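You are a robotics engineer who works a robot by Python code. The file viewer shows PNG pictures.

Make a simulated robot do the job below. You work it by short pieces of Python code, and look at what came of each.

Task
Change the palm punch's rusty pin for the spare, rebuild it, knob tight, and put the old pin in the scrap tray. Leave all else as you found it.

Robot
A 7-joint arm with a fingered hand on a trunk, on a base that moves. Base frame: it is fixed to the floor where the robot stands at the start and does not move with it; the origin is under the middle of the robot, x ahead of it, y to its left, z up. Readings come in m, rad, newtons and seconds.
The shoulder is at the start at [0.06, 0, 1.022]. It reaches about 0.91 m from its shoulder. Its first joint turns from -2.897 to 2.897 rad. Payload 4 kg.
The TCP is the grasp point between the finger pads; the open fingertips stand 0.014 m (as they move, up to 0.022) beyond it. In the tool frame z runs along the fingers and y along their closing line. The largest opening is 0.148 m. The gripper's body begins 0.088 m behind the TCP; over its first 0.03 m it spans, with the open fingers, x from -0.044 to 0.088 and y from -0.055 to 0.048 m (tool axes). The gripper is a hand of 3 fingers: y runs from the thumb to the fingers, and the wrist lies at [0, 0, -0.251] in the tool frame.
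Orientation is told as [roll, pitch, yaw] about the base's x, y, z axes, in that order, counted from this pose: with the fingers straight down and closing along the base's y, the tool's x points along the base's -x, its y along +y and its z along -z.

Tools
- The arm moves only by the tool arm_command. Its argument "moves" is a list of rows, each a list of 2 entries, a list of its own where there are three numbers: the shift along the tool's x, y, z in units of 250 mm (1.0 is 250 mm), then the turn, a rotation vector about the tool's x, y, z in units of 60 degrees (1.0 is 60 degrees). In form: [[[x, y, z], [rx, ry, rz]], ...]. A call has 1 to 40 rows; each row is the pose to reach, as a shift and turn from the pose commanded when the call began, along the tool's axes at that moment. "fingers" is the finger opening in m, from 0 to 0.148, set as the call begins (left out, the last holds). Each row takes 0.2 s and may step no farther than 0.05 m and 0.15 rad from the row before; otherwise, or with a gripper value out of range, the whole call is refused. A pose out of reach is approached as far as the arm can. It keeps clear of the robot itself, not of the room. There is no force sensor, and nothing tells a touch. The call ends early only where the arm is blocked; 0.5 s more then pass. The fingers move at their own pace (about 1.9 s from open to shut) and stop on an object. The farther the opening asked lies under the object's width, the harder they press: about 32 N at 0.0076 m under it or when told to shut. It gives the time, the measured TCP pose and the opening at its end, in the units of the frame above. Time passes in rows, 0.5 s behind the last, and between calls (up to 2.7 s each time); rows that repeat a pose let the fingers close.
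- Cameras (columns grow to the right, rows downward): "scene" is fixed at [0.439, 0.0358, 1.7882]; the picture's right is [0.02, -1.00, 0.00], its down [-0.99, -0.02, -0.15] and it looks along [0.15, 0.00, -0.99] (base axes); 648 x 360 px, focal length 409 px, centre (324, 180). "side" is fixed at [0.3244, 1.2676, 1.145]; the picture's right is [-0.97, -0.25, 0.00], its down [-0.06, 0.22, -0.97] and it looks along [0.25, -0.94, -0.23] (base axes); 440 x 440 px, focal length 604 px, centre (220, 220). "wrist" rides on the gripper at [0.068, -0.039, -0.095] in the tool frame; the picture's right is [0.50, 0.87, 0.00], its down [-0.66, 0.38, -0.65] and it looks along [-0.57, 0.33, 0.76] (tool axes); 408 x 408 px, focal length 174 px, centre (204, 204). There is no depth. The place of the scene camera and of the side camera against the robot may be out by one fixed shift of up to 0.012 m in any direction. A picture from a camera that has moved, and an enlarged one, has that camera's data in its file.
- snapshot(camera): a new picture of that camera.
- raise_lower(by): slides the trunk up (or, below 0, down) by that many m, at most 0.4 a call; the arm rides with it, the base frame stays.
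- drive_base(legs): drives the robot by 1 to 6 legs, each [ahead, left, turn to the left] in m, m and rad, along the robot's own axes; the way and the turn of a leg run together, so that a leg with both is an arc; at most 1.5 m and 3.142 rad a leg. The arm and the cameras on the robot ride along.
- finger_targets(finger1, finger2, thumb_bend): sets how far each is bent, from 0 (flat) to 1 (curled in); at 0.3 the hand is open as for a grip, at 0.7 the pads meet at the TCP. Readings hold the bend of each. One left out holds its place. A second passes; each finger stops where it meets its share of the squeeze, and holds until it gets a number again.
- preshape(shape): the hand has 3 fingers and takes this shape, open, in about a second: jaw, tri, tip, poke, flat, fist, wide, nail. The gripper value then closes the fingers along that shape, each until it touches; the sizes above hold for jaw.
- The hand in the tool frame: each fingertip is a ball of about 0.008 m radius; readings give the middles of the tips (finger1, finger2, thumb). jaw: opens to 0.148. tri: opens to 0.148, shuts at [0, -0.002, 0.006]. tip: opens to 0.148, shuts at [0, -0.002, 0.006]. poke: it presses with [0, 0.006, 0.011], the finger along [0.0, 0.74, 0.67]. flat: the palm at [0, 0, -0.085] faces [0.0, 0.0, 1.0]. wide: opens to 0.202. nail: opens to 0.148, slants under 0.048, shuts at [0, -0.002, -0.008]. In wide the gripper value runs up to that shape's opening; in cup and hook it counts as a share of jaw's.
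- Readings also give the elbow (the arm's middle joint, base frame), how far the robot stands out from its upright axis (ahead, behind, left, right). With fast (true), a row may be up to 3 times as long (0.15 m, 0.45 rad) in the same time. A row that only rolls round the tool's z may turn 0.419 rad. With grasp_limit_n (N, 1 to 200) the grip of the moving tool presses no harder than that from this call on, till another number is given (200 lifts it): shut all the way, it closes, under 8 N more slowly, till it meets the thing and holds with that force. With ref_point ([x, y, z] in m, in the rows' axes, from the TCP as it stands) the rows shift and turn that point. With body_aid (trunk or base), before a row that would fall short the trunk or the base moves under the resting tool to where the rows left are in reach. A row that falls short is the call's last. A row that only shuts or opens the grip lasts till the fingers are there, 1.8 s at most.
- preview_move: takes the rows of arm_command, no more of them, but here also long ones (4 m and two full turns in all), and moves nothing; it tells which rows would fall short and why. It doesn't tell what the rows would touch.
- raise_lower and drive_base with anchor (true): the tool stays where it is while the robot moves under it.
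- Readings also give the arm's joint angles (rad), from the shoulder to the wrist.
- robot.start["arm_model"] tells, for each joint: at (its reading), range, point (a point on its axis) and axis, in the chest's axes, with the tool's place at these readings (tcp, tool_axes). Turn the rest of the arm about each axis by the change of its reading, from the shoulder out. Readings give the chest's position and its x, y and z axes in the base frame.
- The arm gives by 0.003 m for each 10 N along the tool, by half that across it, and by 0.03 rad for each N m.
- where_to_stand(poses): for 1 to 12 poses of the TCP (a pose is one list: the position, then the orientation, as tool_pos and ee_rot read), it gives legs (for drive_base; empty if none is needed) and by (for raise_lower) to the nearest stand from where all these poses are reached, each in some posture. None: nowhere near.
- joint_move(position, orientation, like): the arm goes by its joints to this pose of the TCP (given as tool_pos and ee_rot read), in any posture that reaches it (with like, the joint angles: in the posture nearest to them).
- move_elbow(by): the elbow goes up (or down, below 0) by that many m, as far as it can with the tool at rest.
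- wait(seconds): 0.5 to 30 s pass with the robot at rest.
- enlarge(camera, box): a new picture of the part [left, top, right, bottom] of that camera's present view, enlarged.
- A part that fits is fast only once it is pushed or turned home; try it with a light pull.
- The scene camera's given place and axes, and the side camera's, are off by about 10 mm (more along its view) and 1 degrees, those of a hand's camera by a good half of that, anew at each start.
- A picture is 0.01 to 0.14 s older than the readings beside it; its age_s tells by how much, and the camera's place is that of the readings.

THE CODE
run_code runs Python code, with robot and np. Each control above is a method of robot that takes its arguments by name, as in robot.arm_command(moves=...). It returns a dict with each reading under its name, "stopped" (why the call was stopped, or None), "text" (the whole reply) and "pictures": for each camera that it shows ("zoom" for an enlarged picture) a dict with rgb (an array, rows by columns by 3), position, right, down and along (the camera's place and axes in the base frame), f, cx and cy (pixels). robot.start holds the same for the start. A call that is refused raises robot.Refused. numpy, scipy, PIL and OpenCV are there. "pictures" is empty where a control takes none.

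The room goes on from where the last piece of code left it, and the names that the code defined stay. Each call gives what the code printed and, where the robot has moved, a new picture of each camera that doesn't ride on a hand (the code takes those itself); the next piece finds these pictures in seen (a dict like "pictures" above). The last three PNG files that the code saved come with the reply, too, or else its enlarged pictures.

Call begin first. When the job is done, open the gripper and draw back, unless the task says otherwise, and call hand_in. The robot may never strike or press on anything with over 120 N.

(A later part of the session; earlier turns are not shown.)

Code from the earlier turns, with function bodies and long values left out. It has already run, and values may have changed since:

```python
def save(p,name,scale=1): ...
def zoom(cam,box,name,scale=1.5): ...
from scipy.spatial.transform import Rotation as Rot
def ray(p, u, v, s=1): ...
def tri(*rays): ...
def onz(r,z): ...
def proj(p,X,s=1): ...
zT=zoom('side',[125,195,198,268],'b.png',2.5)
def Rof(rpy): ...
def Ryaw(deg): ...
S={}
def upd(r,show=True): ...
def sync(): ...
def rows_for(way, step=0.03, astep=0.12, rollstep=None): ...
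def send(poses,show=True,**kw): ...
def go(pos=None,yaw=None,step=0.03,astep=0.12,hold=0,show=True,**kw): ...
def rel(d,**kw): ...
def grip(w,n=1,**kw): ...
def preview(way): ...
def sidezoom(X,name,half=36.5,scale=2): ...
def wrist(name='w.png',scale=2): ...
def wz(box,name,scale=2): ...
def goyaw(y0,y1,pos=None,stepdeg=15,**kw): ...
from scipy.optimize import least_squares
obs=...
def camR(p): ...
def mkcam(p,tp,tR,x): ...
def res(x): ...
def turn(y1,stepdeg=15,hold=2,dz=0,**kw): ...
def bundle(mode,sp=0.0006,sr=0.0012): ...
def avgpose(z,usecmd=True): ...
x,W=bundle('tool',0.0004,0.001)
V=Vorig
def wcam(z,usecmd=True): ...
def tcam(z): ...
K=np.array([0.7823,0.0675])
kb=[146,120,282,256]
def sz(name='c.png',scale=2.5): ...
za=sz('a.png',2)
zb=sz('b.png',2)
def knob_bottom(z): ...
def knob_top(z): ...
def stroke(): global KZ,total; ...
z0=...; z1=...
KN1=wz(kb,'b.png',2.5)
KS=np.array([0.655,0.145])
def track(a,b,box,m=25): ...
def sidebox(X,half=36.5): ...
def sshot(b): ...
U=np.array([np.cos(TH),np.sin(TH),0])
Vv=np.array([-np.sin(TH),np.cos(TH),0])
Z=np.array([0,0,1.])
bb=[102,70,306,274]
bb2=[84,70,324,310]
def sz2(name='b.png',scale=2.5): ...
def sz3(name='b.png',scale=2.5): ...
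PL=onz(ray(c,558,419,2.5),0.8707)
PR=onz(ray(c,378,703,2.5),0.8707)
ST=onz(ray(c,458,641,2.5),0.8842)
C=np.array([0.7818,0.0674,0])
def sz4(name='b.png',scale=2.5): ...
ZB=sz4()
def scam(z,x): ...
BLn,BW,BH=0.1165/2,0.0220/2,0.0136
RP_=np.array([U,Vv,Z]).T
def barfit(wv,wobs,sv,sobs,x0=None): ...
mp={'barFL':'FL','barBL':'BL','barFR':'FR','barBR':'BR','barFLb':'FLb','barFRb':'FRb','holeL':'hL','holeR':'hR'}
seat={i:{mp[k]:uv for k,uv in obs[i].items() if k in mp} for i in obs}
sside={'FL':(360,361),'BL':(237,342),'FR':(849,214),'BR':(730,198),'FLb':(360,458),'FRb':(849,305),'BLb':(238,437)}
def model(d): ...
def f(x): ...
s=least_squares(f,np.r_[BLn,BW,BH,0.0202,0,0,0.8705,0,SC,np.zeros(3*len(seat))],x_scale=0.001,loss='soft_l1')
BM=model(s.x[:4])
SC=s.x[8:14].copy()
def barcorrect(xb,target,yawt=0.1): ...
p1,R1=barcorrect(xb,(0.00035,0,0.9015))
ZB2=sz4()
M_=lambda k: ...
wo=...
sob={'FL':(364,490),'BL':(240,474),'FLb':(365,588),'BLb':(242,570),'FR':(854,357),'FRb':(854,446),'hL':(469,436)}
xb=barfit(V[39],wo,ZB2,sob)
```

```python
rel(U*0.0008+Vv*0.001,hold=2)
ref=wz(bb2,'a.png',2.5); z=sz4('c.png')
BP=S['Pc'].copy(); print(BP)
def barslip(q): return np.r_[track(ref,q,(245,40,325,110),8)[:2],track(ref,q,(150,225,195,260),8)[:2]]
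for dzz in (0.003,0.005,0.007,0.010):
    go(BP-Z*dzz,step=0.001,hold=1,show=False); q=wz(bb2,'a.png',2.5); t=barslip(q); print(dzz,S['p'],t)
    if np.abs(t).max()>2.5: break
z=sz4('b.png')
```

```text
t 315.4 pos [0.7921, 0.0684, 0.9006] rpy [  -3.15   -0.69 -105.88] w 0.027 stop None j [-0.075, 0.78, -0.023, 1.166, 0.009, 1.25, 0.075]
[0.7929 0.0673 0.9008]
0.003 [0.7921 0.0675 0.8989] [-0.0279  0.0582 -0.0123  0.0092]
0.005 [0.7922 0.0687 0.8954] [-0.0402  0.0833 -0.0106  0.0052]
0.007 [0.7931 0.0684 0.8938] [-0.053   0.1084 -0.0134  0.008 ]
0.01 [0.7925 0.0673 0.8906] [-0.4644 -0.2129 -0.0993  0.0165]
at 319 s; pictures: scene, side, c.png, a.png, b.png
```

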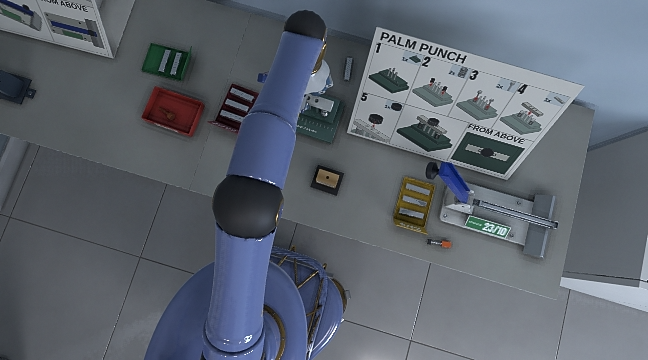

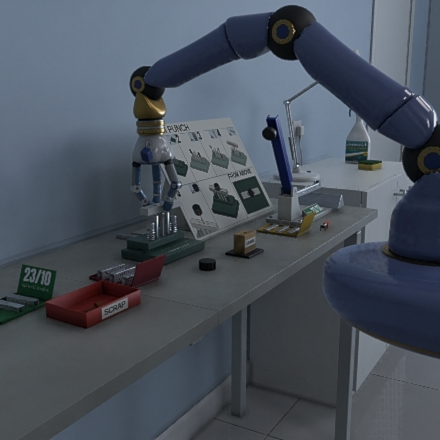

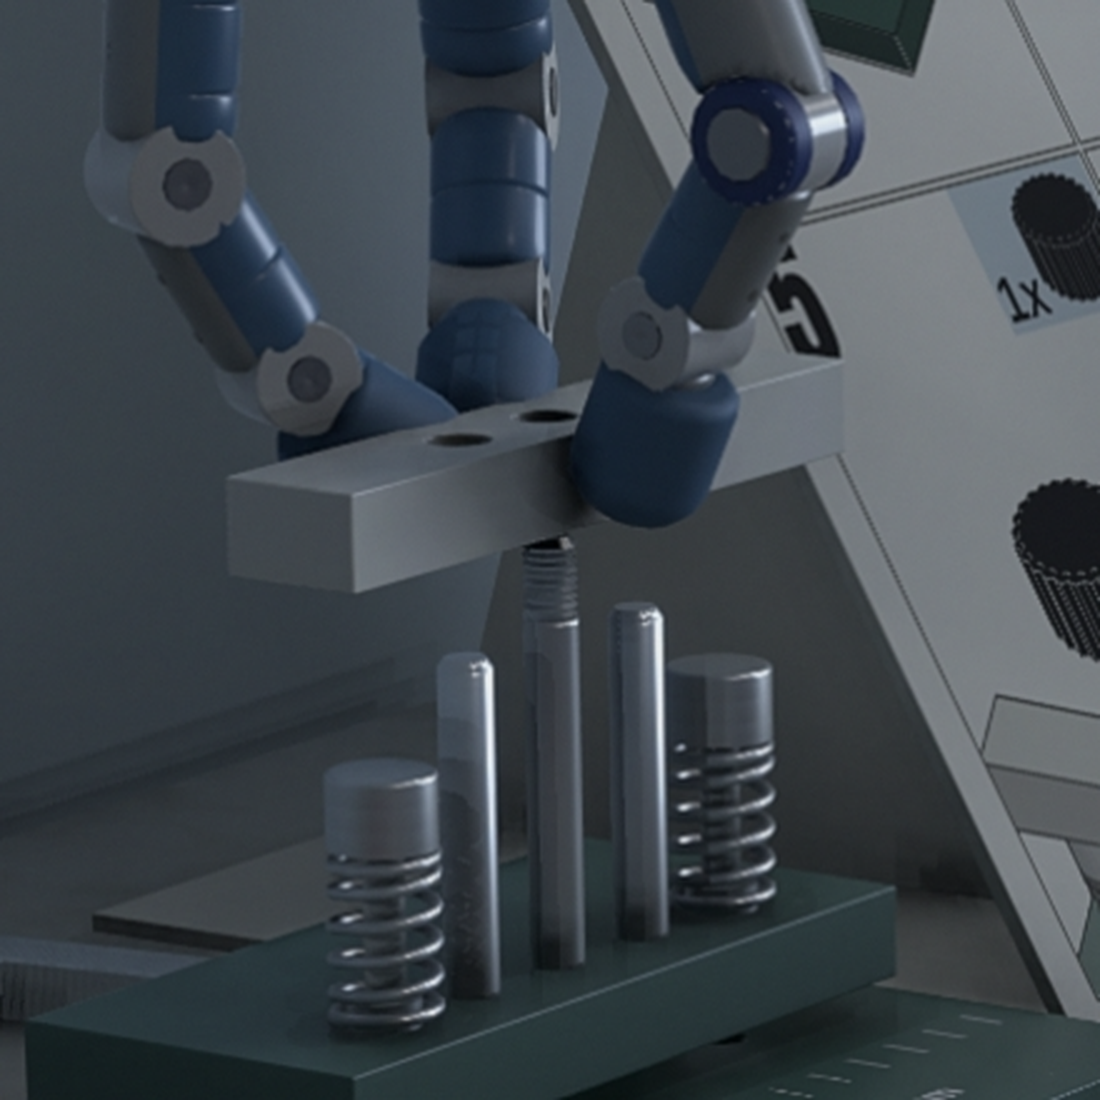

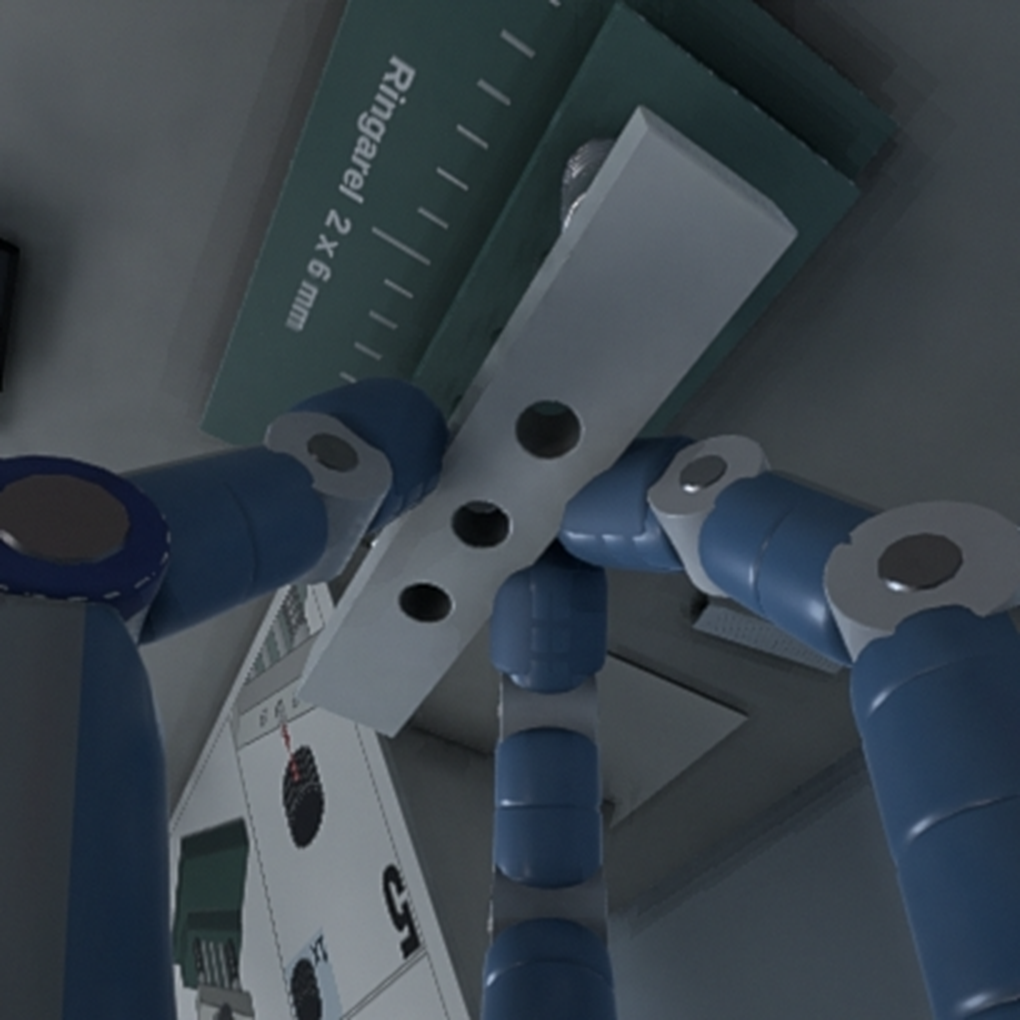

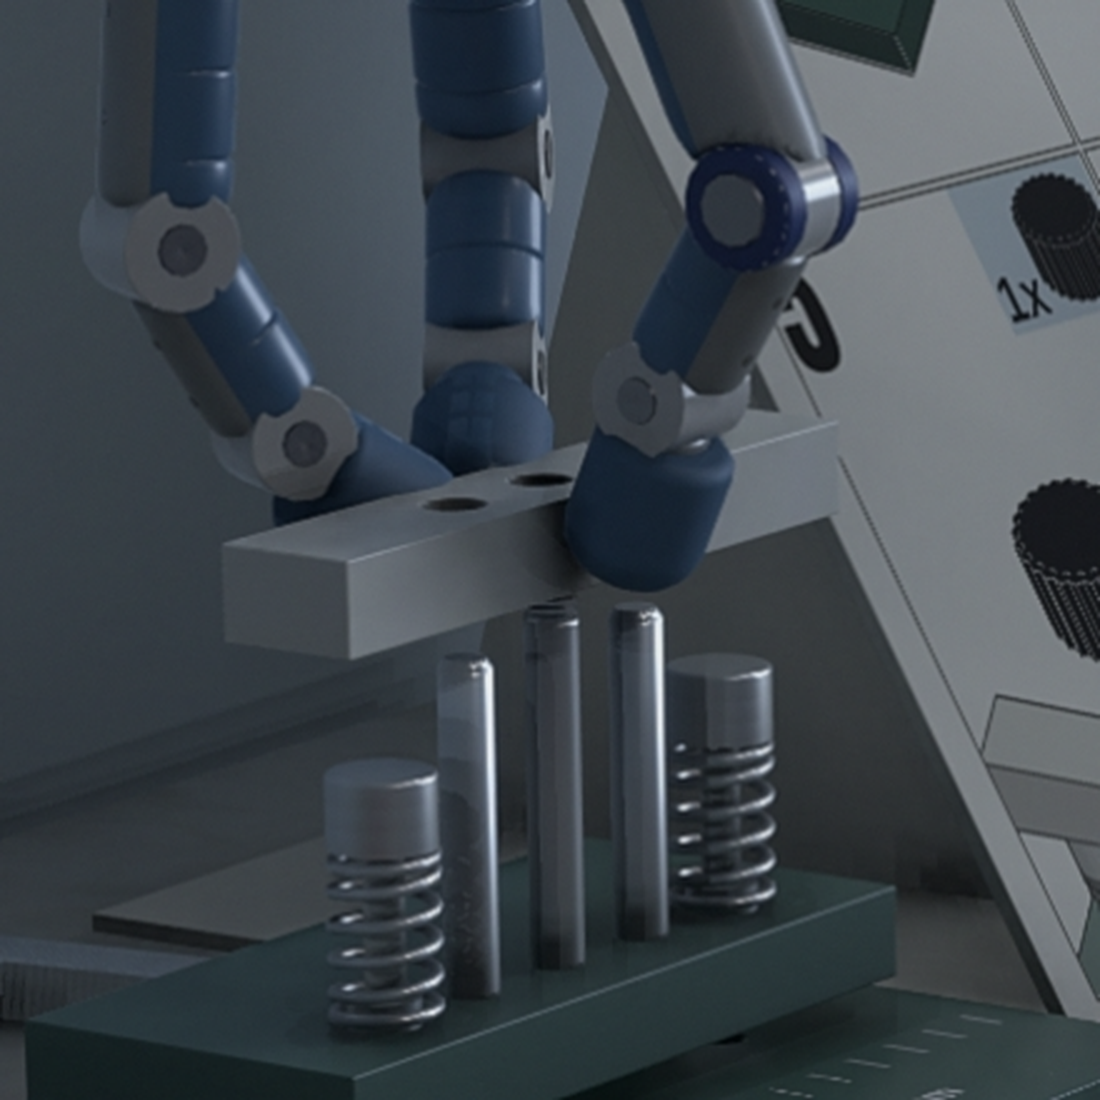

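```python
BP=BP-U*0.0008-Vv*0.0003
for dzz in (0.012,0.015,0.017,0.019,0.022):
    go(BP-Z*dzz,step=0.001,hold=1,show=False); q=wz(bb2,'a.png',2.5); t=barslip(q); print(dzz,S['p'],t)
    if np.abs(t).max()>2.5: break
z=sz4('b.png')
```

```text
0.012 [0.7913 0.0665 0.8881] [-1.0551 -1.0059 -0.0222 -0.0231]
0.015 [0.7921 0.0669 0.8862] [-0.6434 -0.4166 -0.1404 -0.3405]
0.017 [0.7929 0.0665 0.8833] [-0.639  -0.4041 -0.1419 -0.3416]
0.019 [0.7913 0.0667 0.8806] [-0.6474 -0.3992 -0.1532 -0.3415]
0.022 [0.7932 0.0667 0.8781] [-0.4196 -0.5551 -0.1695 -0.713 ]
at 323 s; pictures: scene, side, a.png, b.png
```

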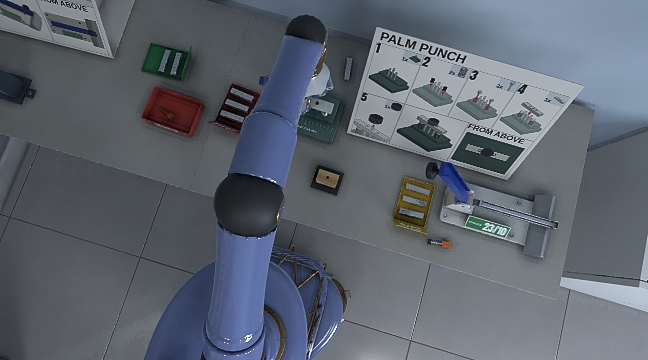

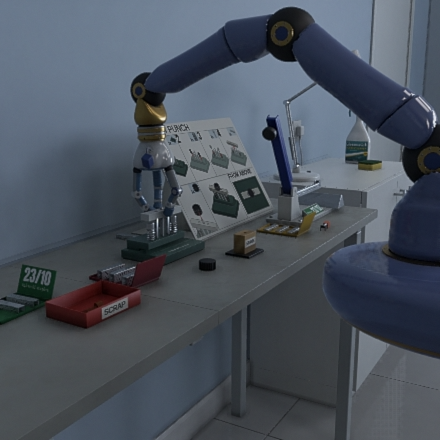

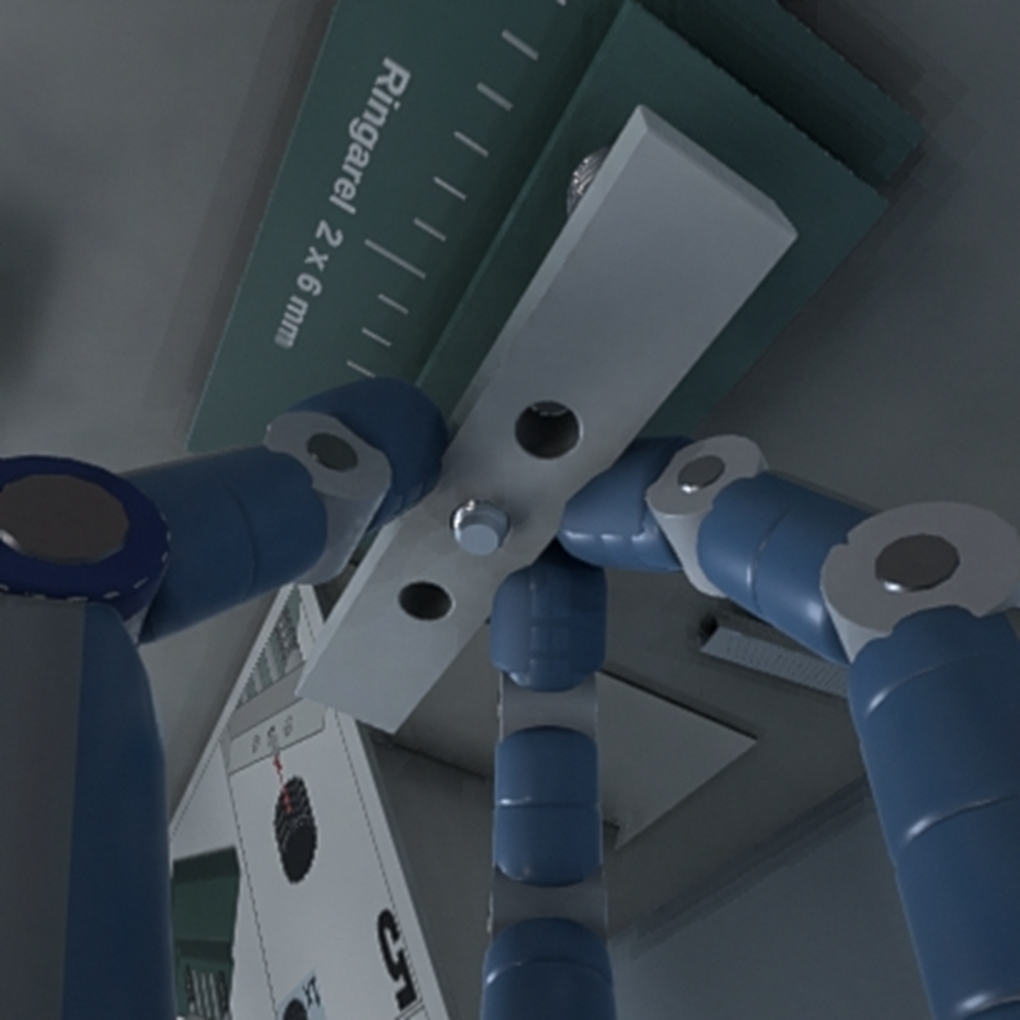

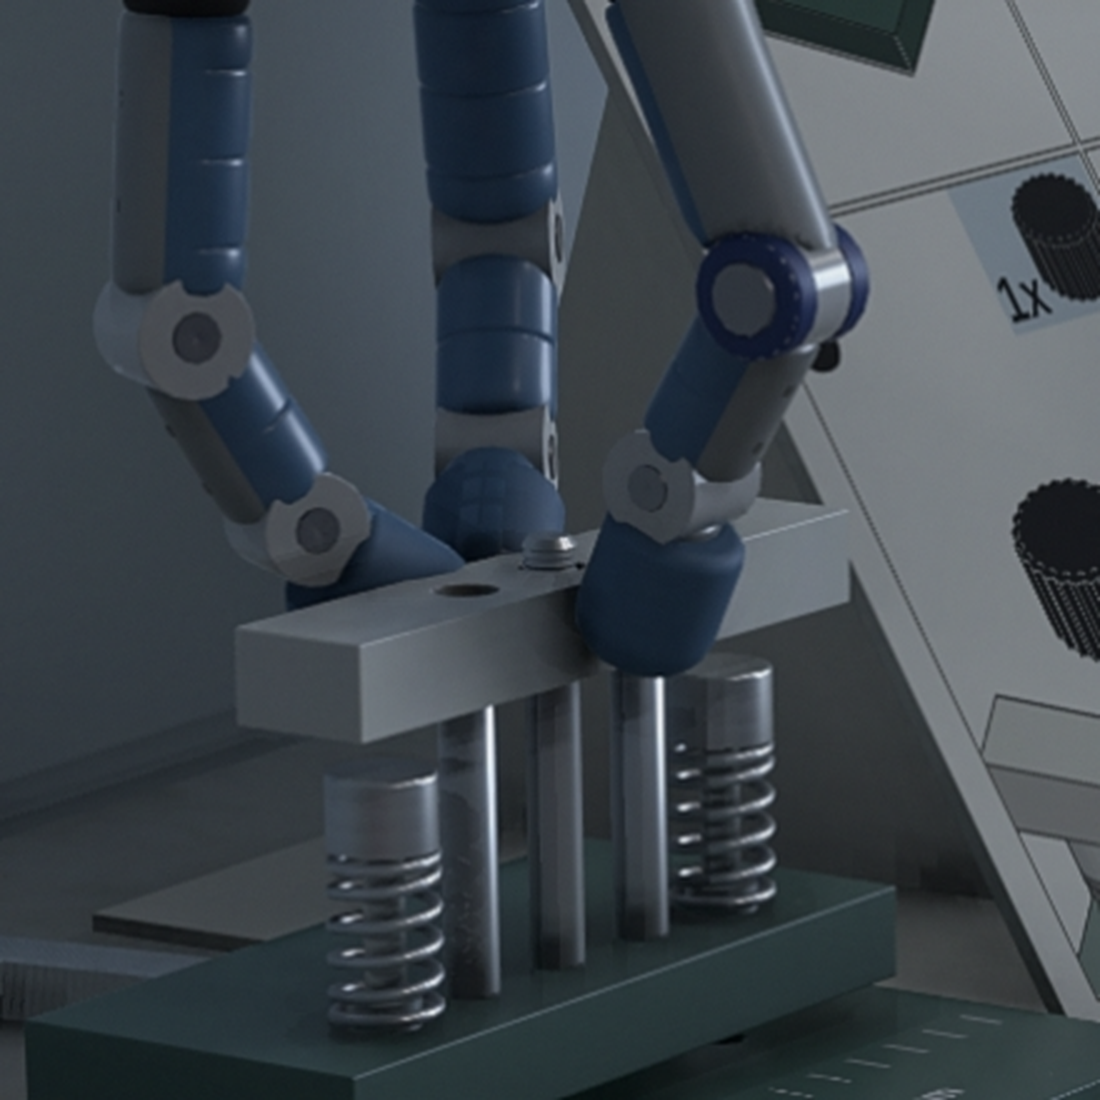

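```python
for dzz in (0.026,0.029,0.0308):
    go(BP-Z*dzz,step=0.001,hold=1,show=False); q=wz(bb2,'a.png',2.5); t=barslip(q); print(dzz,S['p'],t)
grip(0.062,6)
rel(Z*0.03,step=0.006)
go(C+U*0.0063+Z*0.905,yaw=-106.44,astep=0.03,hold=1)
V[40]=wz(bb,'a.png',2.5); z=sz('b.png',2.5)
```

```text
0.026 [0.7916 0.0683 0.8758] [-0.6491 -0.3253 -0.2946 -0.5558]
0.029 [0.791  0.0665 0.8722] [-0.4085 -0.5771 -0.5835  0.1037]
0.0308 [0.7923 0.0678 0.8704] [-0.7401 -0.6372 -0.7868  0.5168]
t 328.3 pos [0.7924, 0.0679, 0.8702] rpy [  -3.15   -0.69 -105.88] w 0.0627 stop None j [-0.075, 0.81, -0.021, 1.206, 0.009, 1.18, 0.073]
t 329.7 pos [0.7925, 0.0668, 0.9016] rpy [  -2.98   -0.63 -105.94] w 0.0627 stop None j [-0.075, 0.78, -0.021, 1.164, 0.009, 1.251, 0.075]
t 330.5 pos [0.7886, 0.0661, 0.9058] rpy [  -0.06   -0.17 -106.46] w 0.0627 stop None j [-0.07, 0.716, -0.021, 1.267, 0.014, 1.159, 0.075]
at 330 s; pictures: scene, side, a.png, b.png
```

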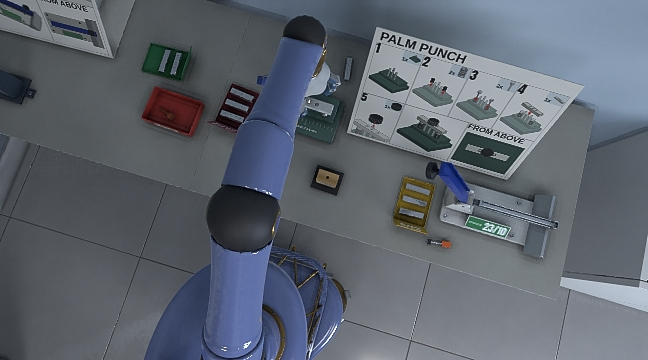

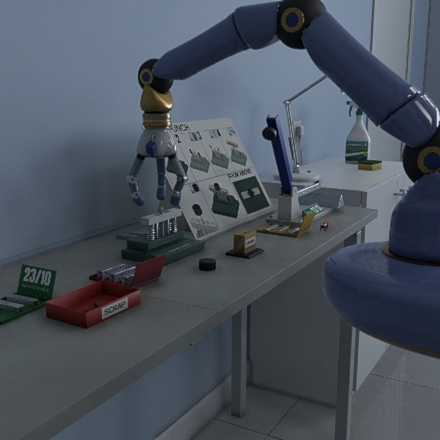

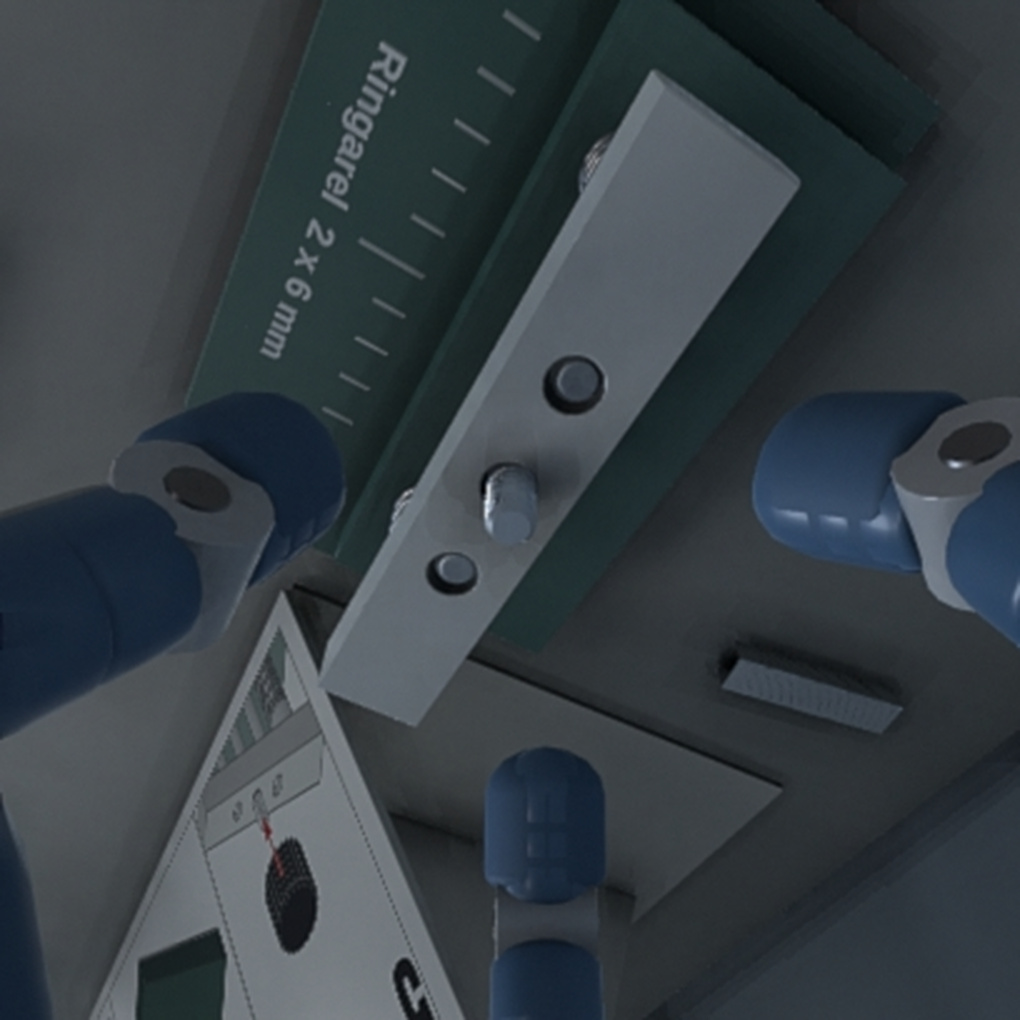

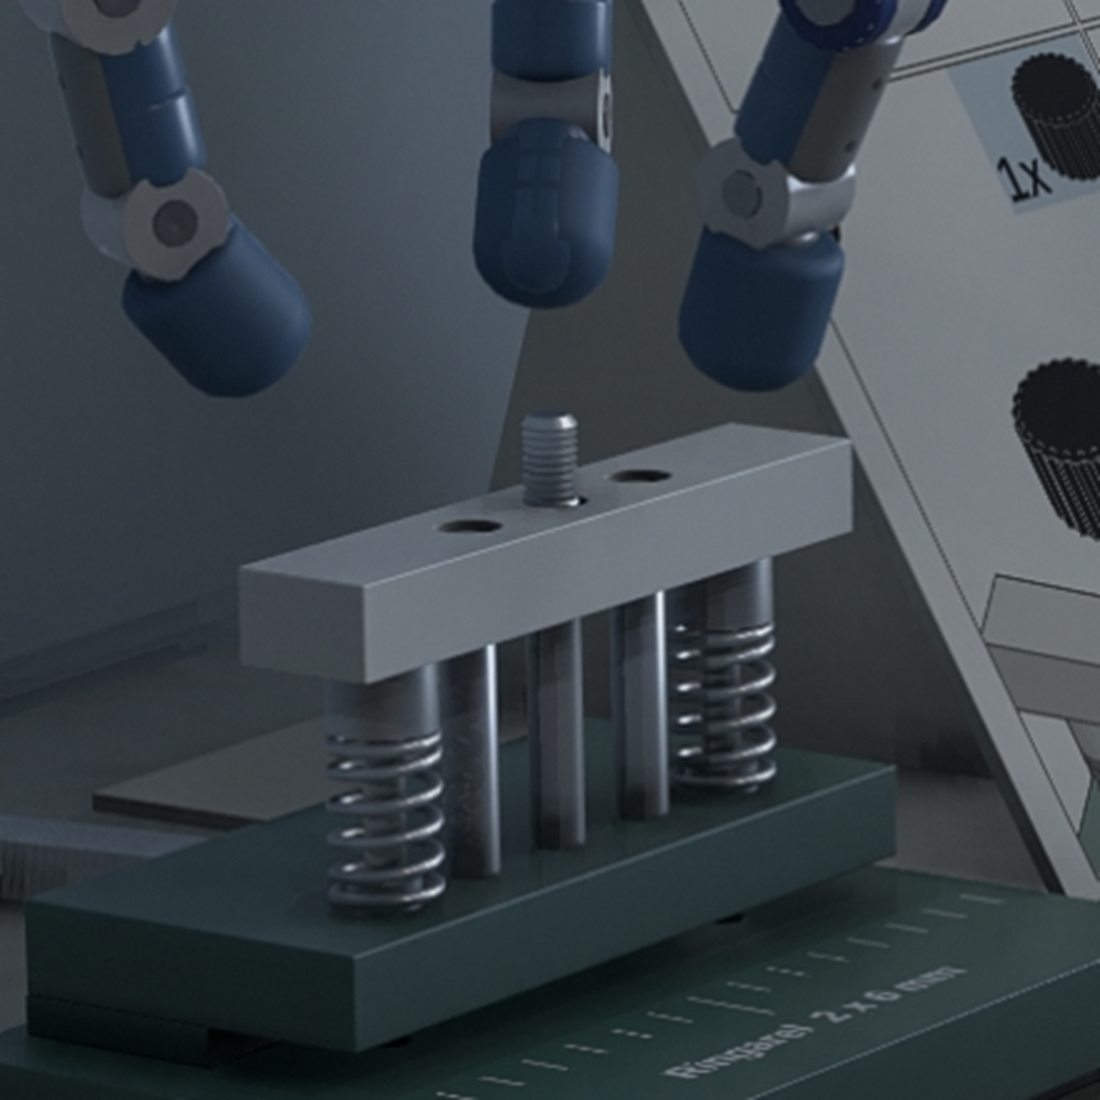

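```python
go(S['Pc']+Z*0.025,step=0.012,fingers=0.05)
S['yaw']=-106.44; turn(13,20)
go((KS[0],KS[1],0.93),step=0.025)
go((KS[0],KS[1],0.82),step=0.02)
go((KS[0],KS[1],0.7968),step=0.005,hold=2)
V[41]=wz(kb,'a.png',2.5)
```

```text
t 331.5 pos [0.7872, 0.0658, 0.9304] rpy [   0.06   -0.06 -106.46] w 0.0489 stop None j [-0.068, 0.689, -0.021, 1.232, 0.014, 1.22, 0.075]
t 333.2 pos [0.7886, 0.0654, 0.9297] rpy [ 0.    0.   13.24] w 0.0507 stop None j [0.185, 0.728, 0.415, 1.225, -0.286, 1.246, -1.833]
t 335.1 pos [0.6549, 0.1449, 0.9309] rpy [ 0.   -0.17 12.95] w 0.0507 stop None j [0.234, 0.312, 0.489, 1.894, -0.176, 0.974, -1.723]
t 336.7 pos [0.6537, 0.1443, 0.8191] rpy [ 0.11 -0.06 12.95] w 0.0507 stop None j [0.162, 0.517, 0.41, 2.0, -0.314, 0.686, -1.613]
t 338.2 pos [0.656, 0.1437, 0.7963] rpy [ 0.11 -0.06 12.95] w 0.0507 stop None j [0.14, 0.567, 0.384, 2.004, -0.346, 0.634, -1.585]
at 338 s; pictures: scene, side, a.png
```

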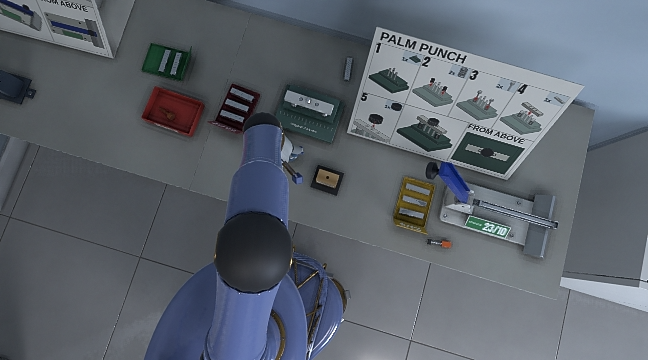

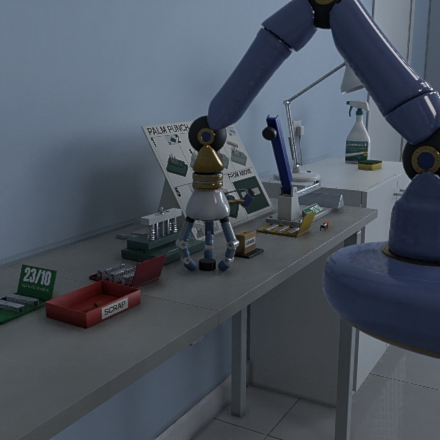

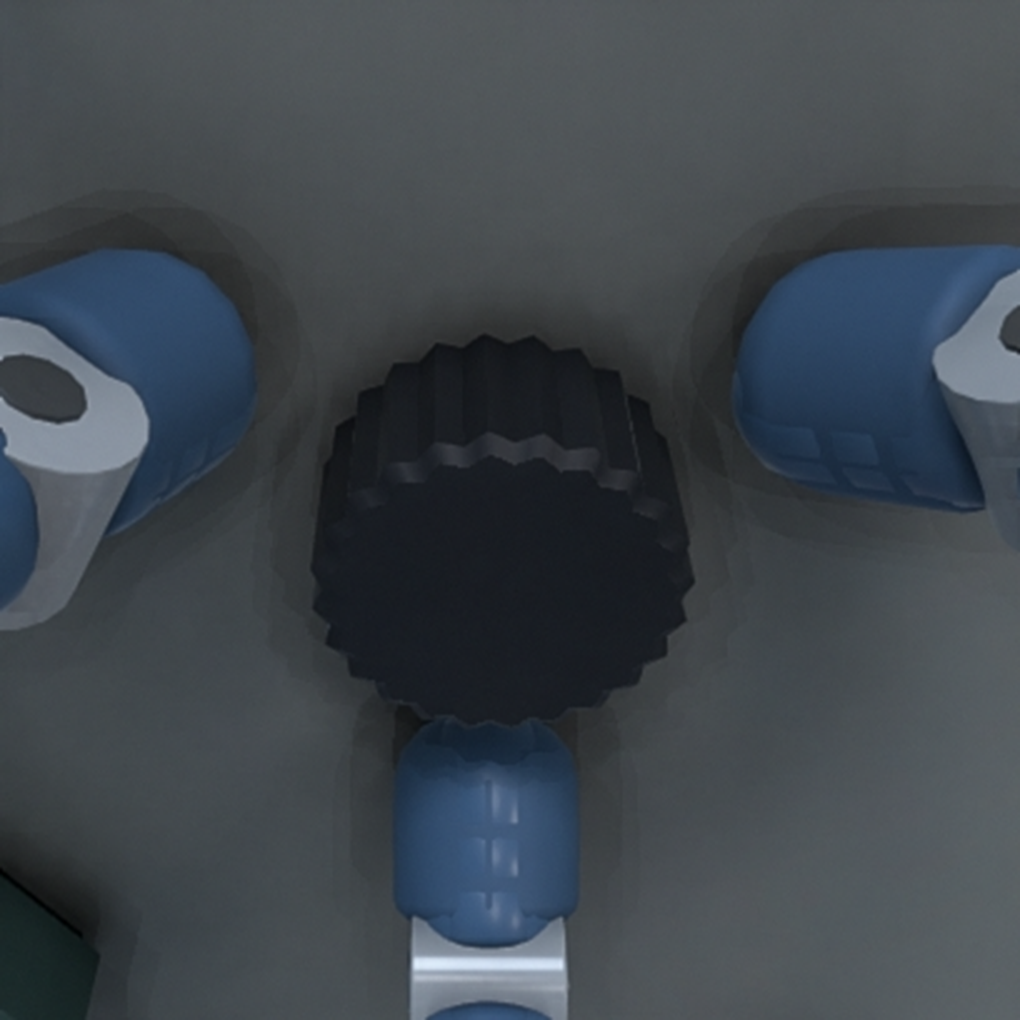

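```python
go((KS[0],KS[1],0.7975),hold=1)
r=grip(0.0,5,grasp_limit_n=12); print(r['fingertips'])
V[42]=wz(kb,'c.png',2)
go((KS[0],KS[1],0.93),step=0.012)
go((K[0],K[1],0.93),step=0.015)
r=go((K[0],K[1],0.9156),step=0.004,hold=2); print(r['fingertips'])
V[43]=wz(kb,'a.png',2.5); z=sz('b.png',2.5)
print(track(KN1,V[43],(130,130,275,290),12), track(KN1,V[43],(235,0,345,110),25))
```

```text
t 338.6 pos [0.6548, 0.1457, 0.7982] rpy [ 0.11 -0.06 12.95] w 0.0507 stop None j [0.14, 0.565, 0.384, 2.004, -0.344, 0.635, -1.587]
t 340.8 pos [0.6548, 0.1457, 0.7982] rpy [ 0.11 -0.06 12.95] w 0.0291 stop None j [0.14, 0.565, 0.384, 2.004, -0.344, 0.634, -1.587]
[[0.0193, 0.0125, 0.0053], [-0.0165, 0.0113, 0.0062], [-0.0004, -0.0211, 0.0046]]
t 343.6 pos [0.6548, 0.1448, 0.9299] rpy [ 0.11 -0.17 12.95] w 0.0293 stop None j [0.241, 0.312, 0.496, 1.895, -0.176, 0.974, -1.723]
t 346.0 pos [0.7832, 0.0677, 0.9295] rpy [ 0.17  0.   12.95] w 0.0292 stop None j [0.192, 0.712, 0.422, 1.257, -0.286, 1.232, -1.822]
t 347.2 pos [0.7809, 0.0681, 0.9155] rpy [ 0.17 -0.06 12.95] w 0.0291 stop None j [0.192, 0.723, 0.419, 1.285, -0.291, 1.196, -1.817]
[[0.0212, 0.0107, 0.0053], [-0.0184, 0.0103, 0.0054], [0.0004, -0.0219, 0.0058]]
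[-1.7196 -7.4431  0.9021] [0.9975 0.     0.9974]
at 347 s; pictures: scene, side, c.png, a.png, b.png
```

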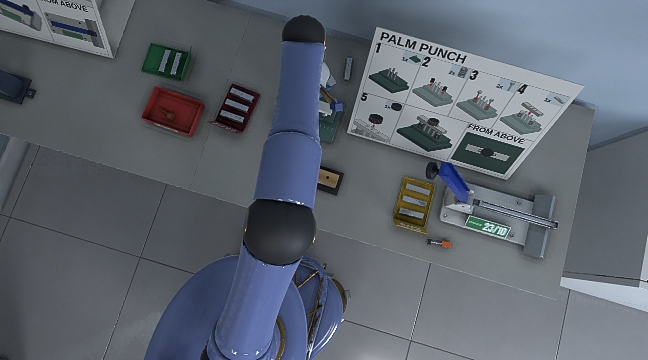

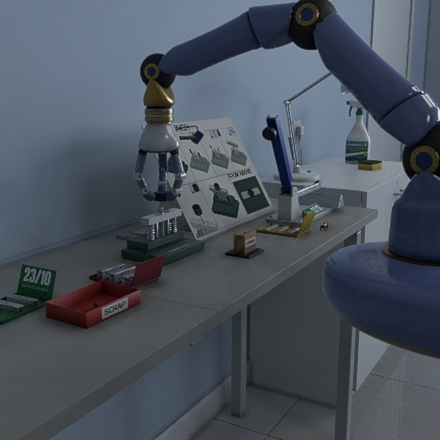

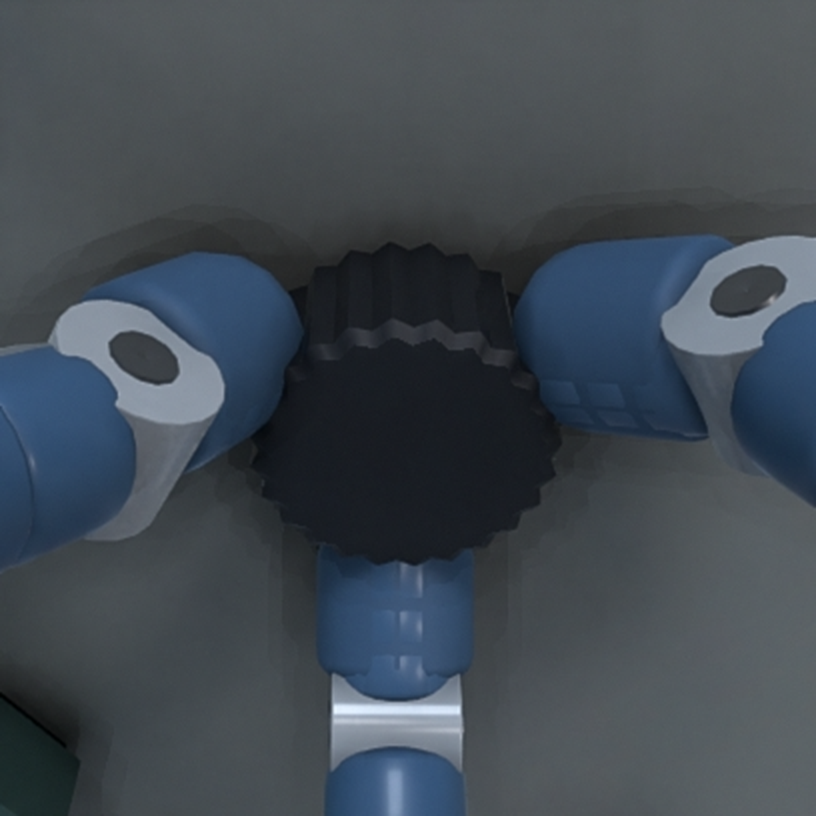

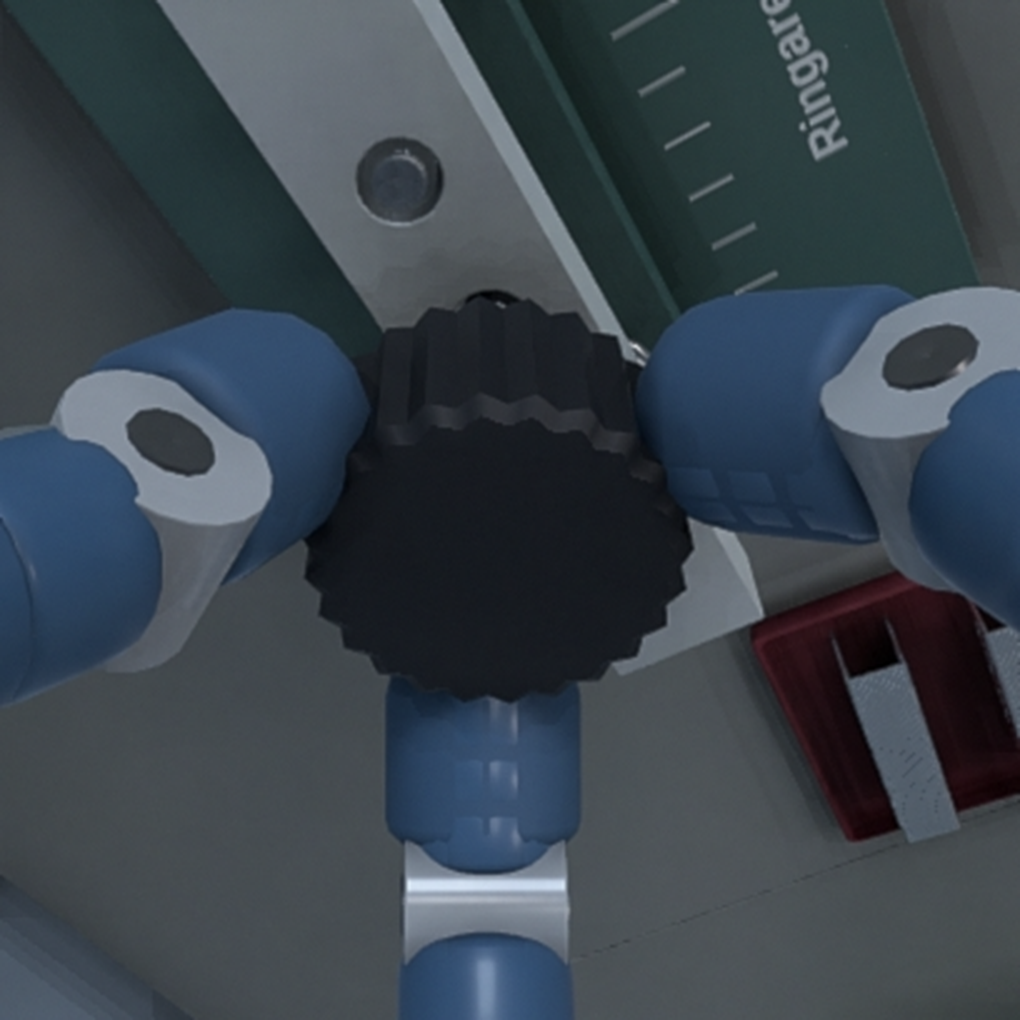

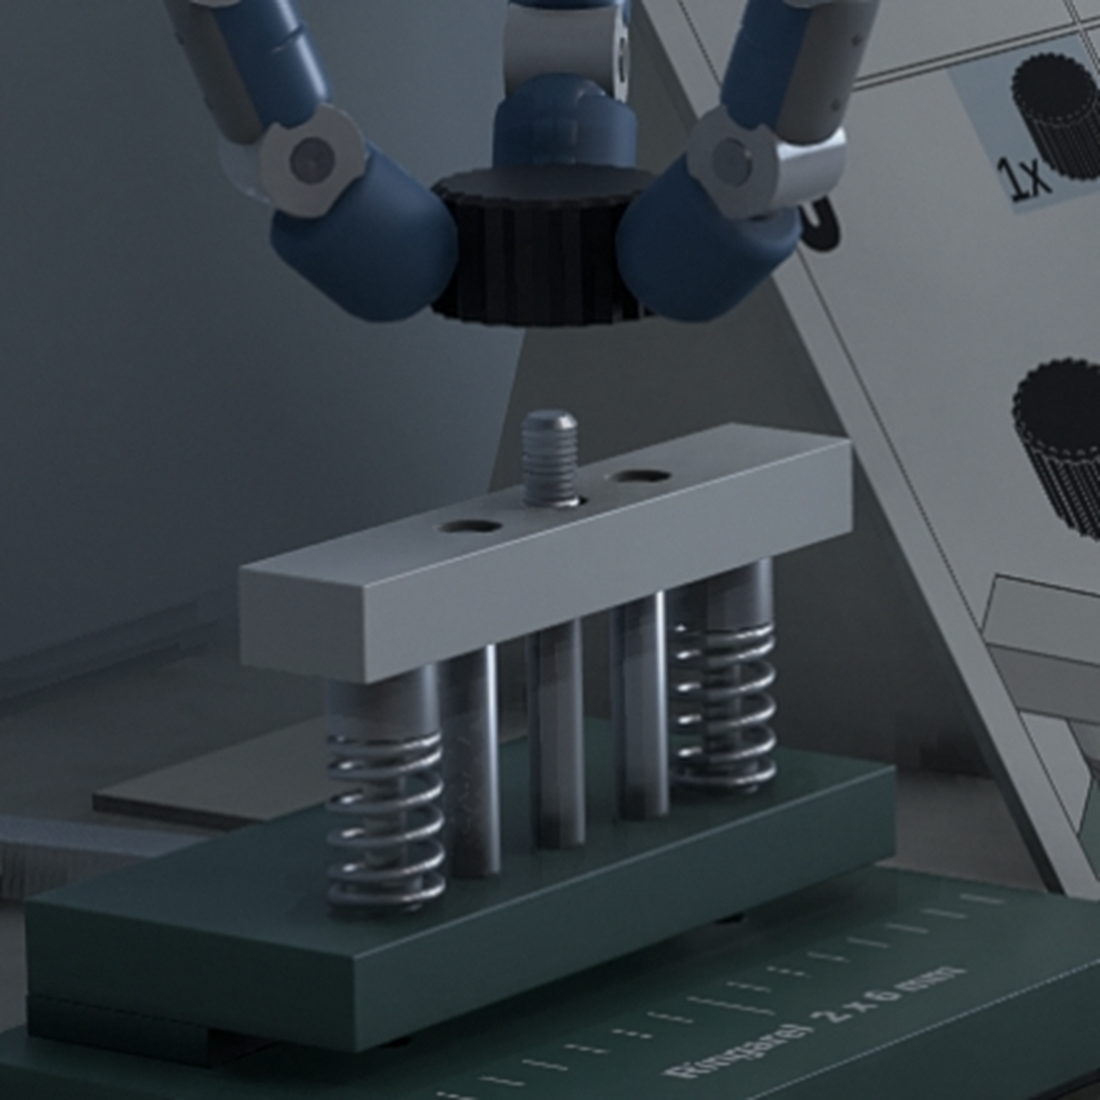

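```python
def circfit(cam,pts,z,s=2.5):
    Q=np.array([onz(ray(cam,u,v,s),z)[:2] for u,v in pts]); A=np.c_[2*Q,np.ones(len(Q))]; b=(Q**2).sum(1); x=np.linalg.lstsq(A,b,rcond=None)[0]
    return x[:2],np.sqrt(x[2]+x[:2]@x[:2])
c=wcam(V[43]); cs=scam(z,SC)
X,e=tri(ray(c,499,562,2.5),ray(cs,546,185,2.5)); print('knob top',X,e)
tips=[(304,576),(319,612),(343,648),(378,675),(420,693),(465,701),(510,702),(556,697),(599,681),(637,657),(666,626),(686,589),(693,548),(483,396),(530,395),(434,403)]
for zz_ in (X[2]-0.001,X[2]): print(circfit(c,tips,zz_))
print('postR top',onz(ray(c,397,179,2.5),0.8702),'vs',PR, 'stud side',onz(ray(cs,550,413,2.5),ST[2]))
for hz in (0.0,): print(proj(cs,ST,2.5),proj(cs,ST+Z*(X[2]-ST[2]),2.5))
```

```text
knob top [0.7814 0.0675 0.9166] [0.001, 0.001]
(array([0.7811, 0.0676]), np.float64(0.017915248396986477))
(array([0.7806, 0.067 ]), np.float64(0.017725637149100637))
postR top [0.7752 0.0481 0.8702] vs [0.7759 0.0482 0.8707] stud side [0.7815 0.0691 0.8842]
[554.0375 409.9826] [551.0412 188.1162]
at 347 s; pictures: none, as the robot has not moved
```

```python
K2=np.array([0.7825,0.0676])
go((K2[0],K2[1],0.903),step=0.003,hold=1)
ref=wz(kb,'a.png',2.5); s0=sz('b.png',2)
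def ktop(z):
    g=z['rgb'].astype(float).mean(2)[:,208:228].mean(1); d=-np.diff(g)
    # front rim of the knob's top: last strong light-to-dark step above the dark side wall
    dark=np.array([g[i+3:i+30].mean() for i in range(60,175)]); i0=60+int(np.argmin(dark))
    lo=max(60,i0-22); i=lo+int(np.argmax(d[lo:i0+4])); w=np.clip(d[i-2:i+3],0,None); return 0.5+(np.arange(i-2,i+3)*w).sum()/w.sum()
print('known',ktop(za),ktop(zb),ktop(z0),ktop(z1),'now',ktop(s0))
for zc in (0.901,0.899,0.897,0.895,0.8935,0.892,0.891):
    go((K2[0],K2[1],zc),step=0.001,hold=1,show=False); q=wz(kb,'a.png',2.5); s1=sz('b.png',2.5); t=track(ref,q,(130,150,275,290),12); print(zc,S['p'],t,ktop(s1))
    if np.abs(t[:2]).max()>3: break
```

```text
t 348.6 pos [0.7829, 0.0669, 0.9028] rpy [ 0.17 -0.06 12.95] w 0.0291 stop None j [0.192, 0.735, 0.414, 1.304, -0.297, 1.164, -1.813]
known 159.26433785192907 156.77389277389278 139.5124869927159 136.49792746113988 now 114.45341922695738
0.901 [0.7819 0.0677 0.9002] [0.0175 0.0316 0.9987] 119.59368635437883
0.899 [0.7833 0.0685 0.8994] [-0.0613  0.9309  0.9968] 125.48479913137895
0.897 [0.7836 0.0687 0.8966] [0.2546 0.992  0.9948] 131.30422691879866
0.895 [0.7827 0.0674 0.8957] [1.9391 1.0661 0.9916] 136.85131894484414
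0.8935 [0.7831 0.0683 0.8937] [1.0939 1.0454 0.9915] 141.4988597491448
0.892 [0.7832 0.0679 0.8919] [0.688  2.0193 0.9853] 145.79977116704808
0.891 [0.7831 0.0679 0.8917] [0.0904 2.8911 0.9854] 145.7842582106455
at 354 s; pictures: scene, side, a.png, b.png
```

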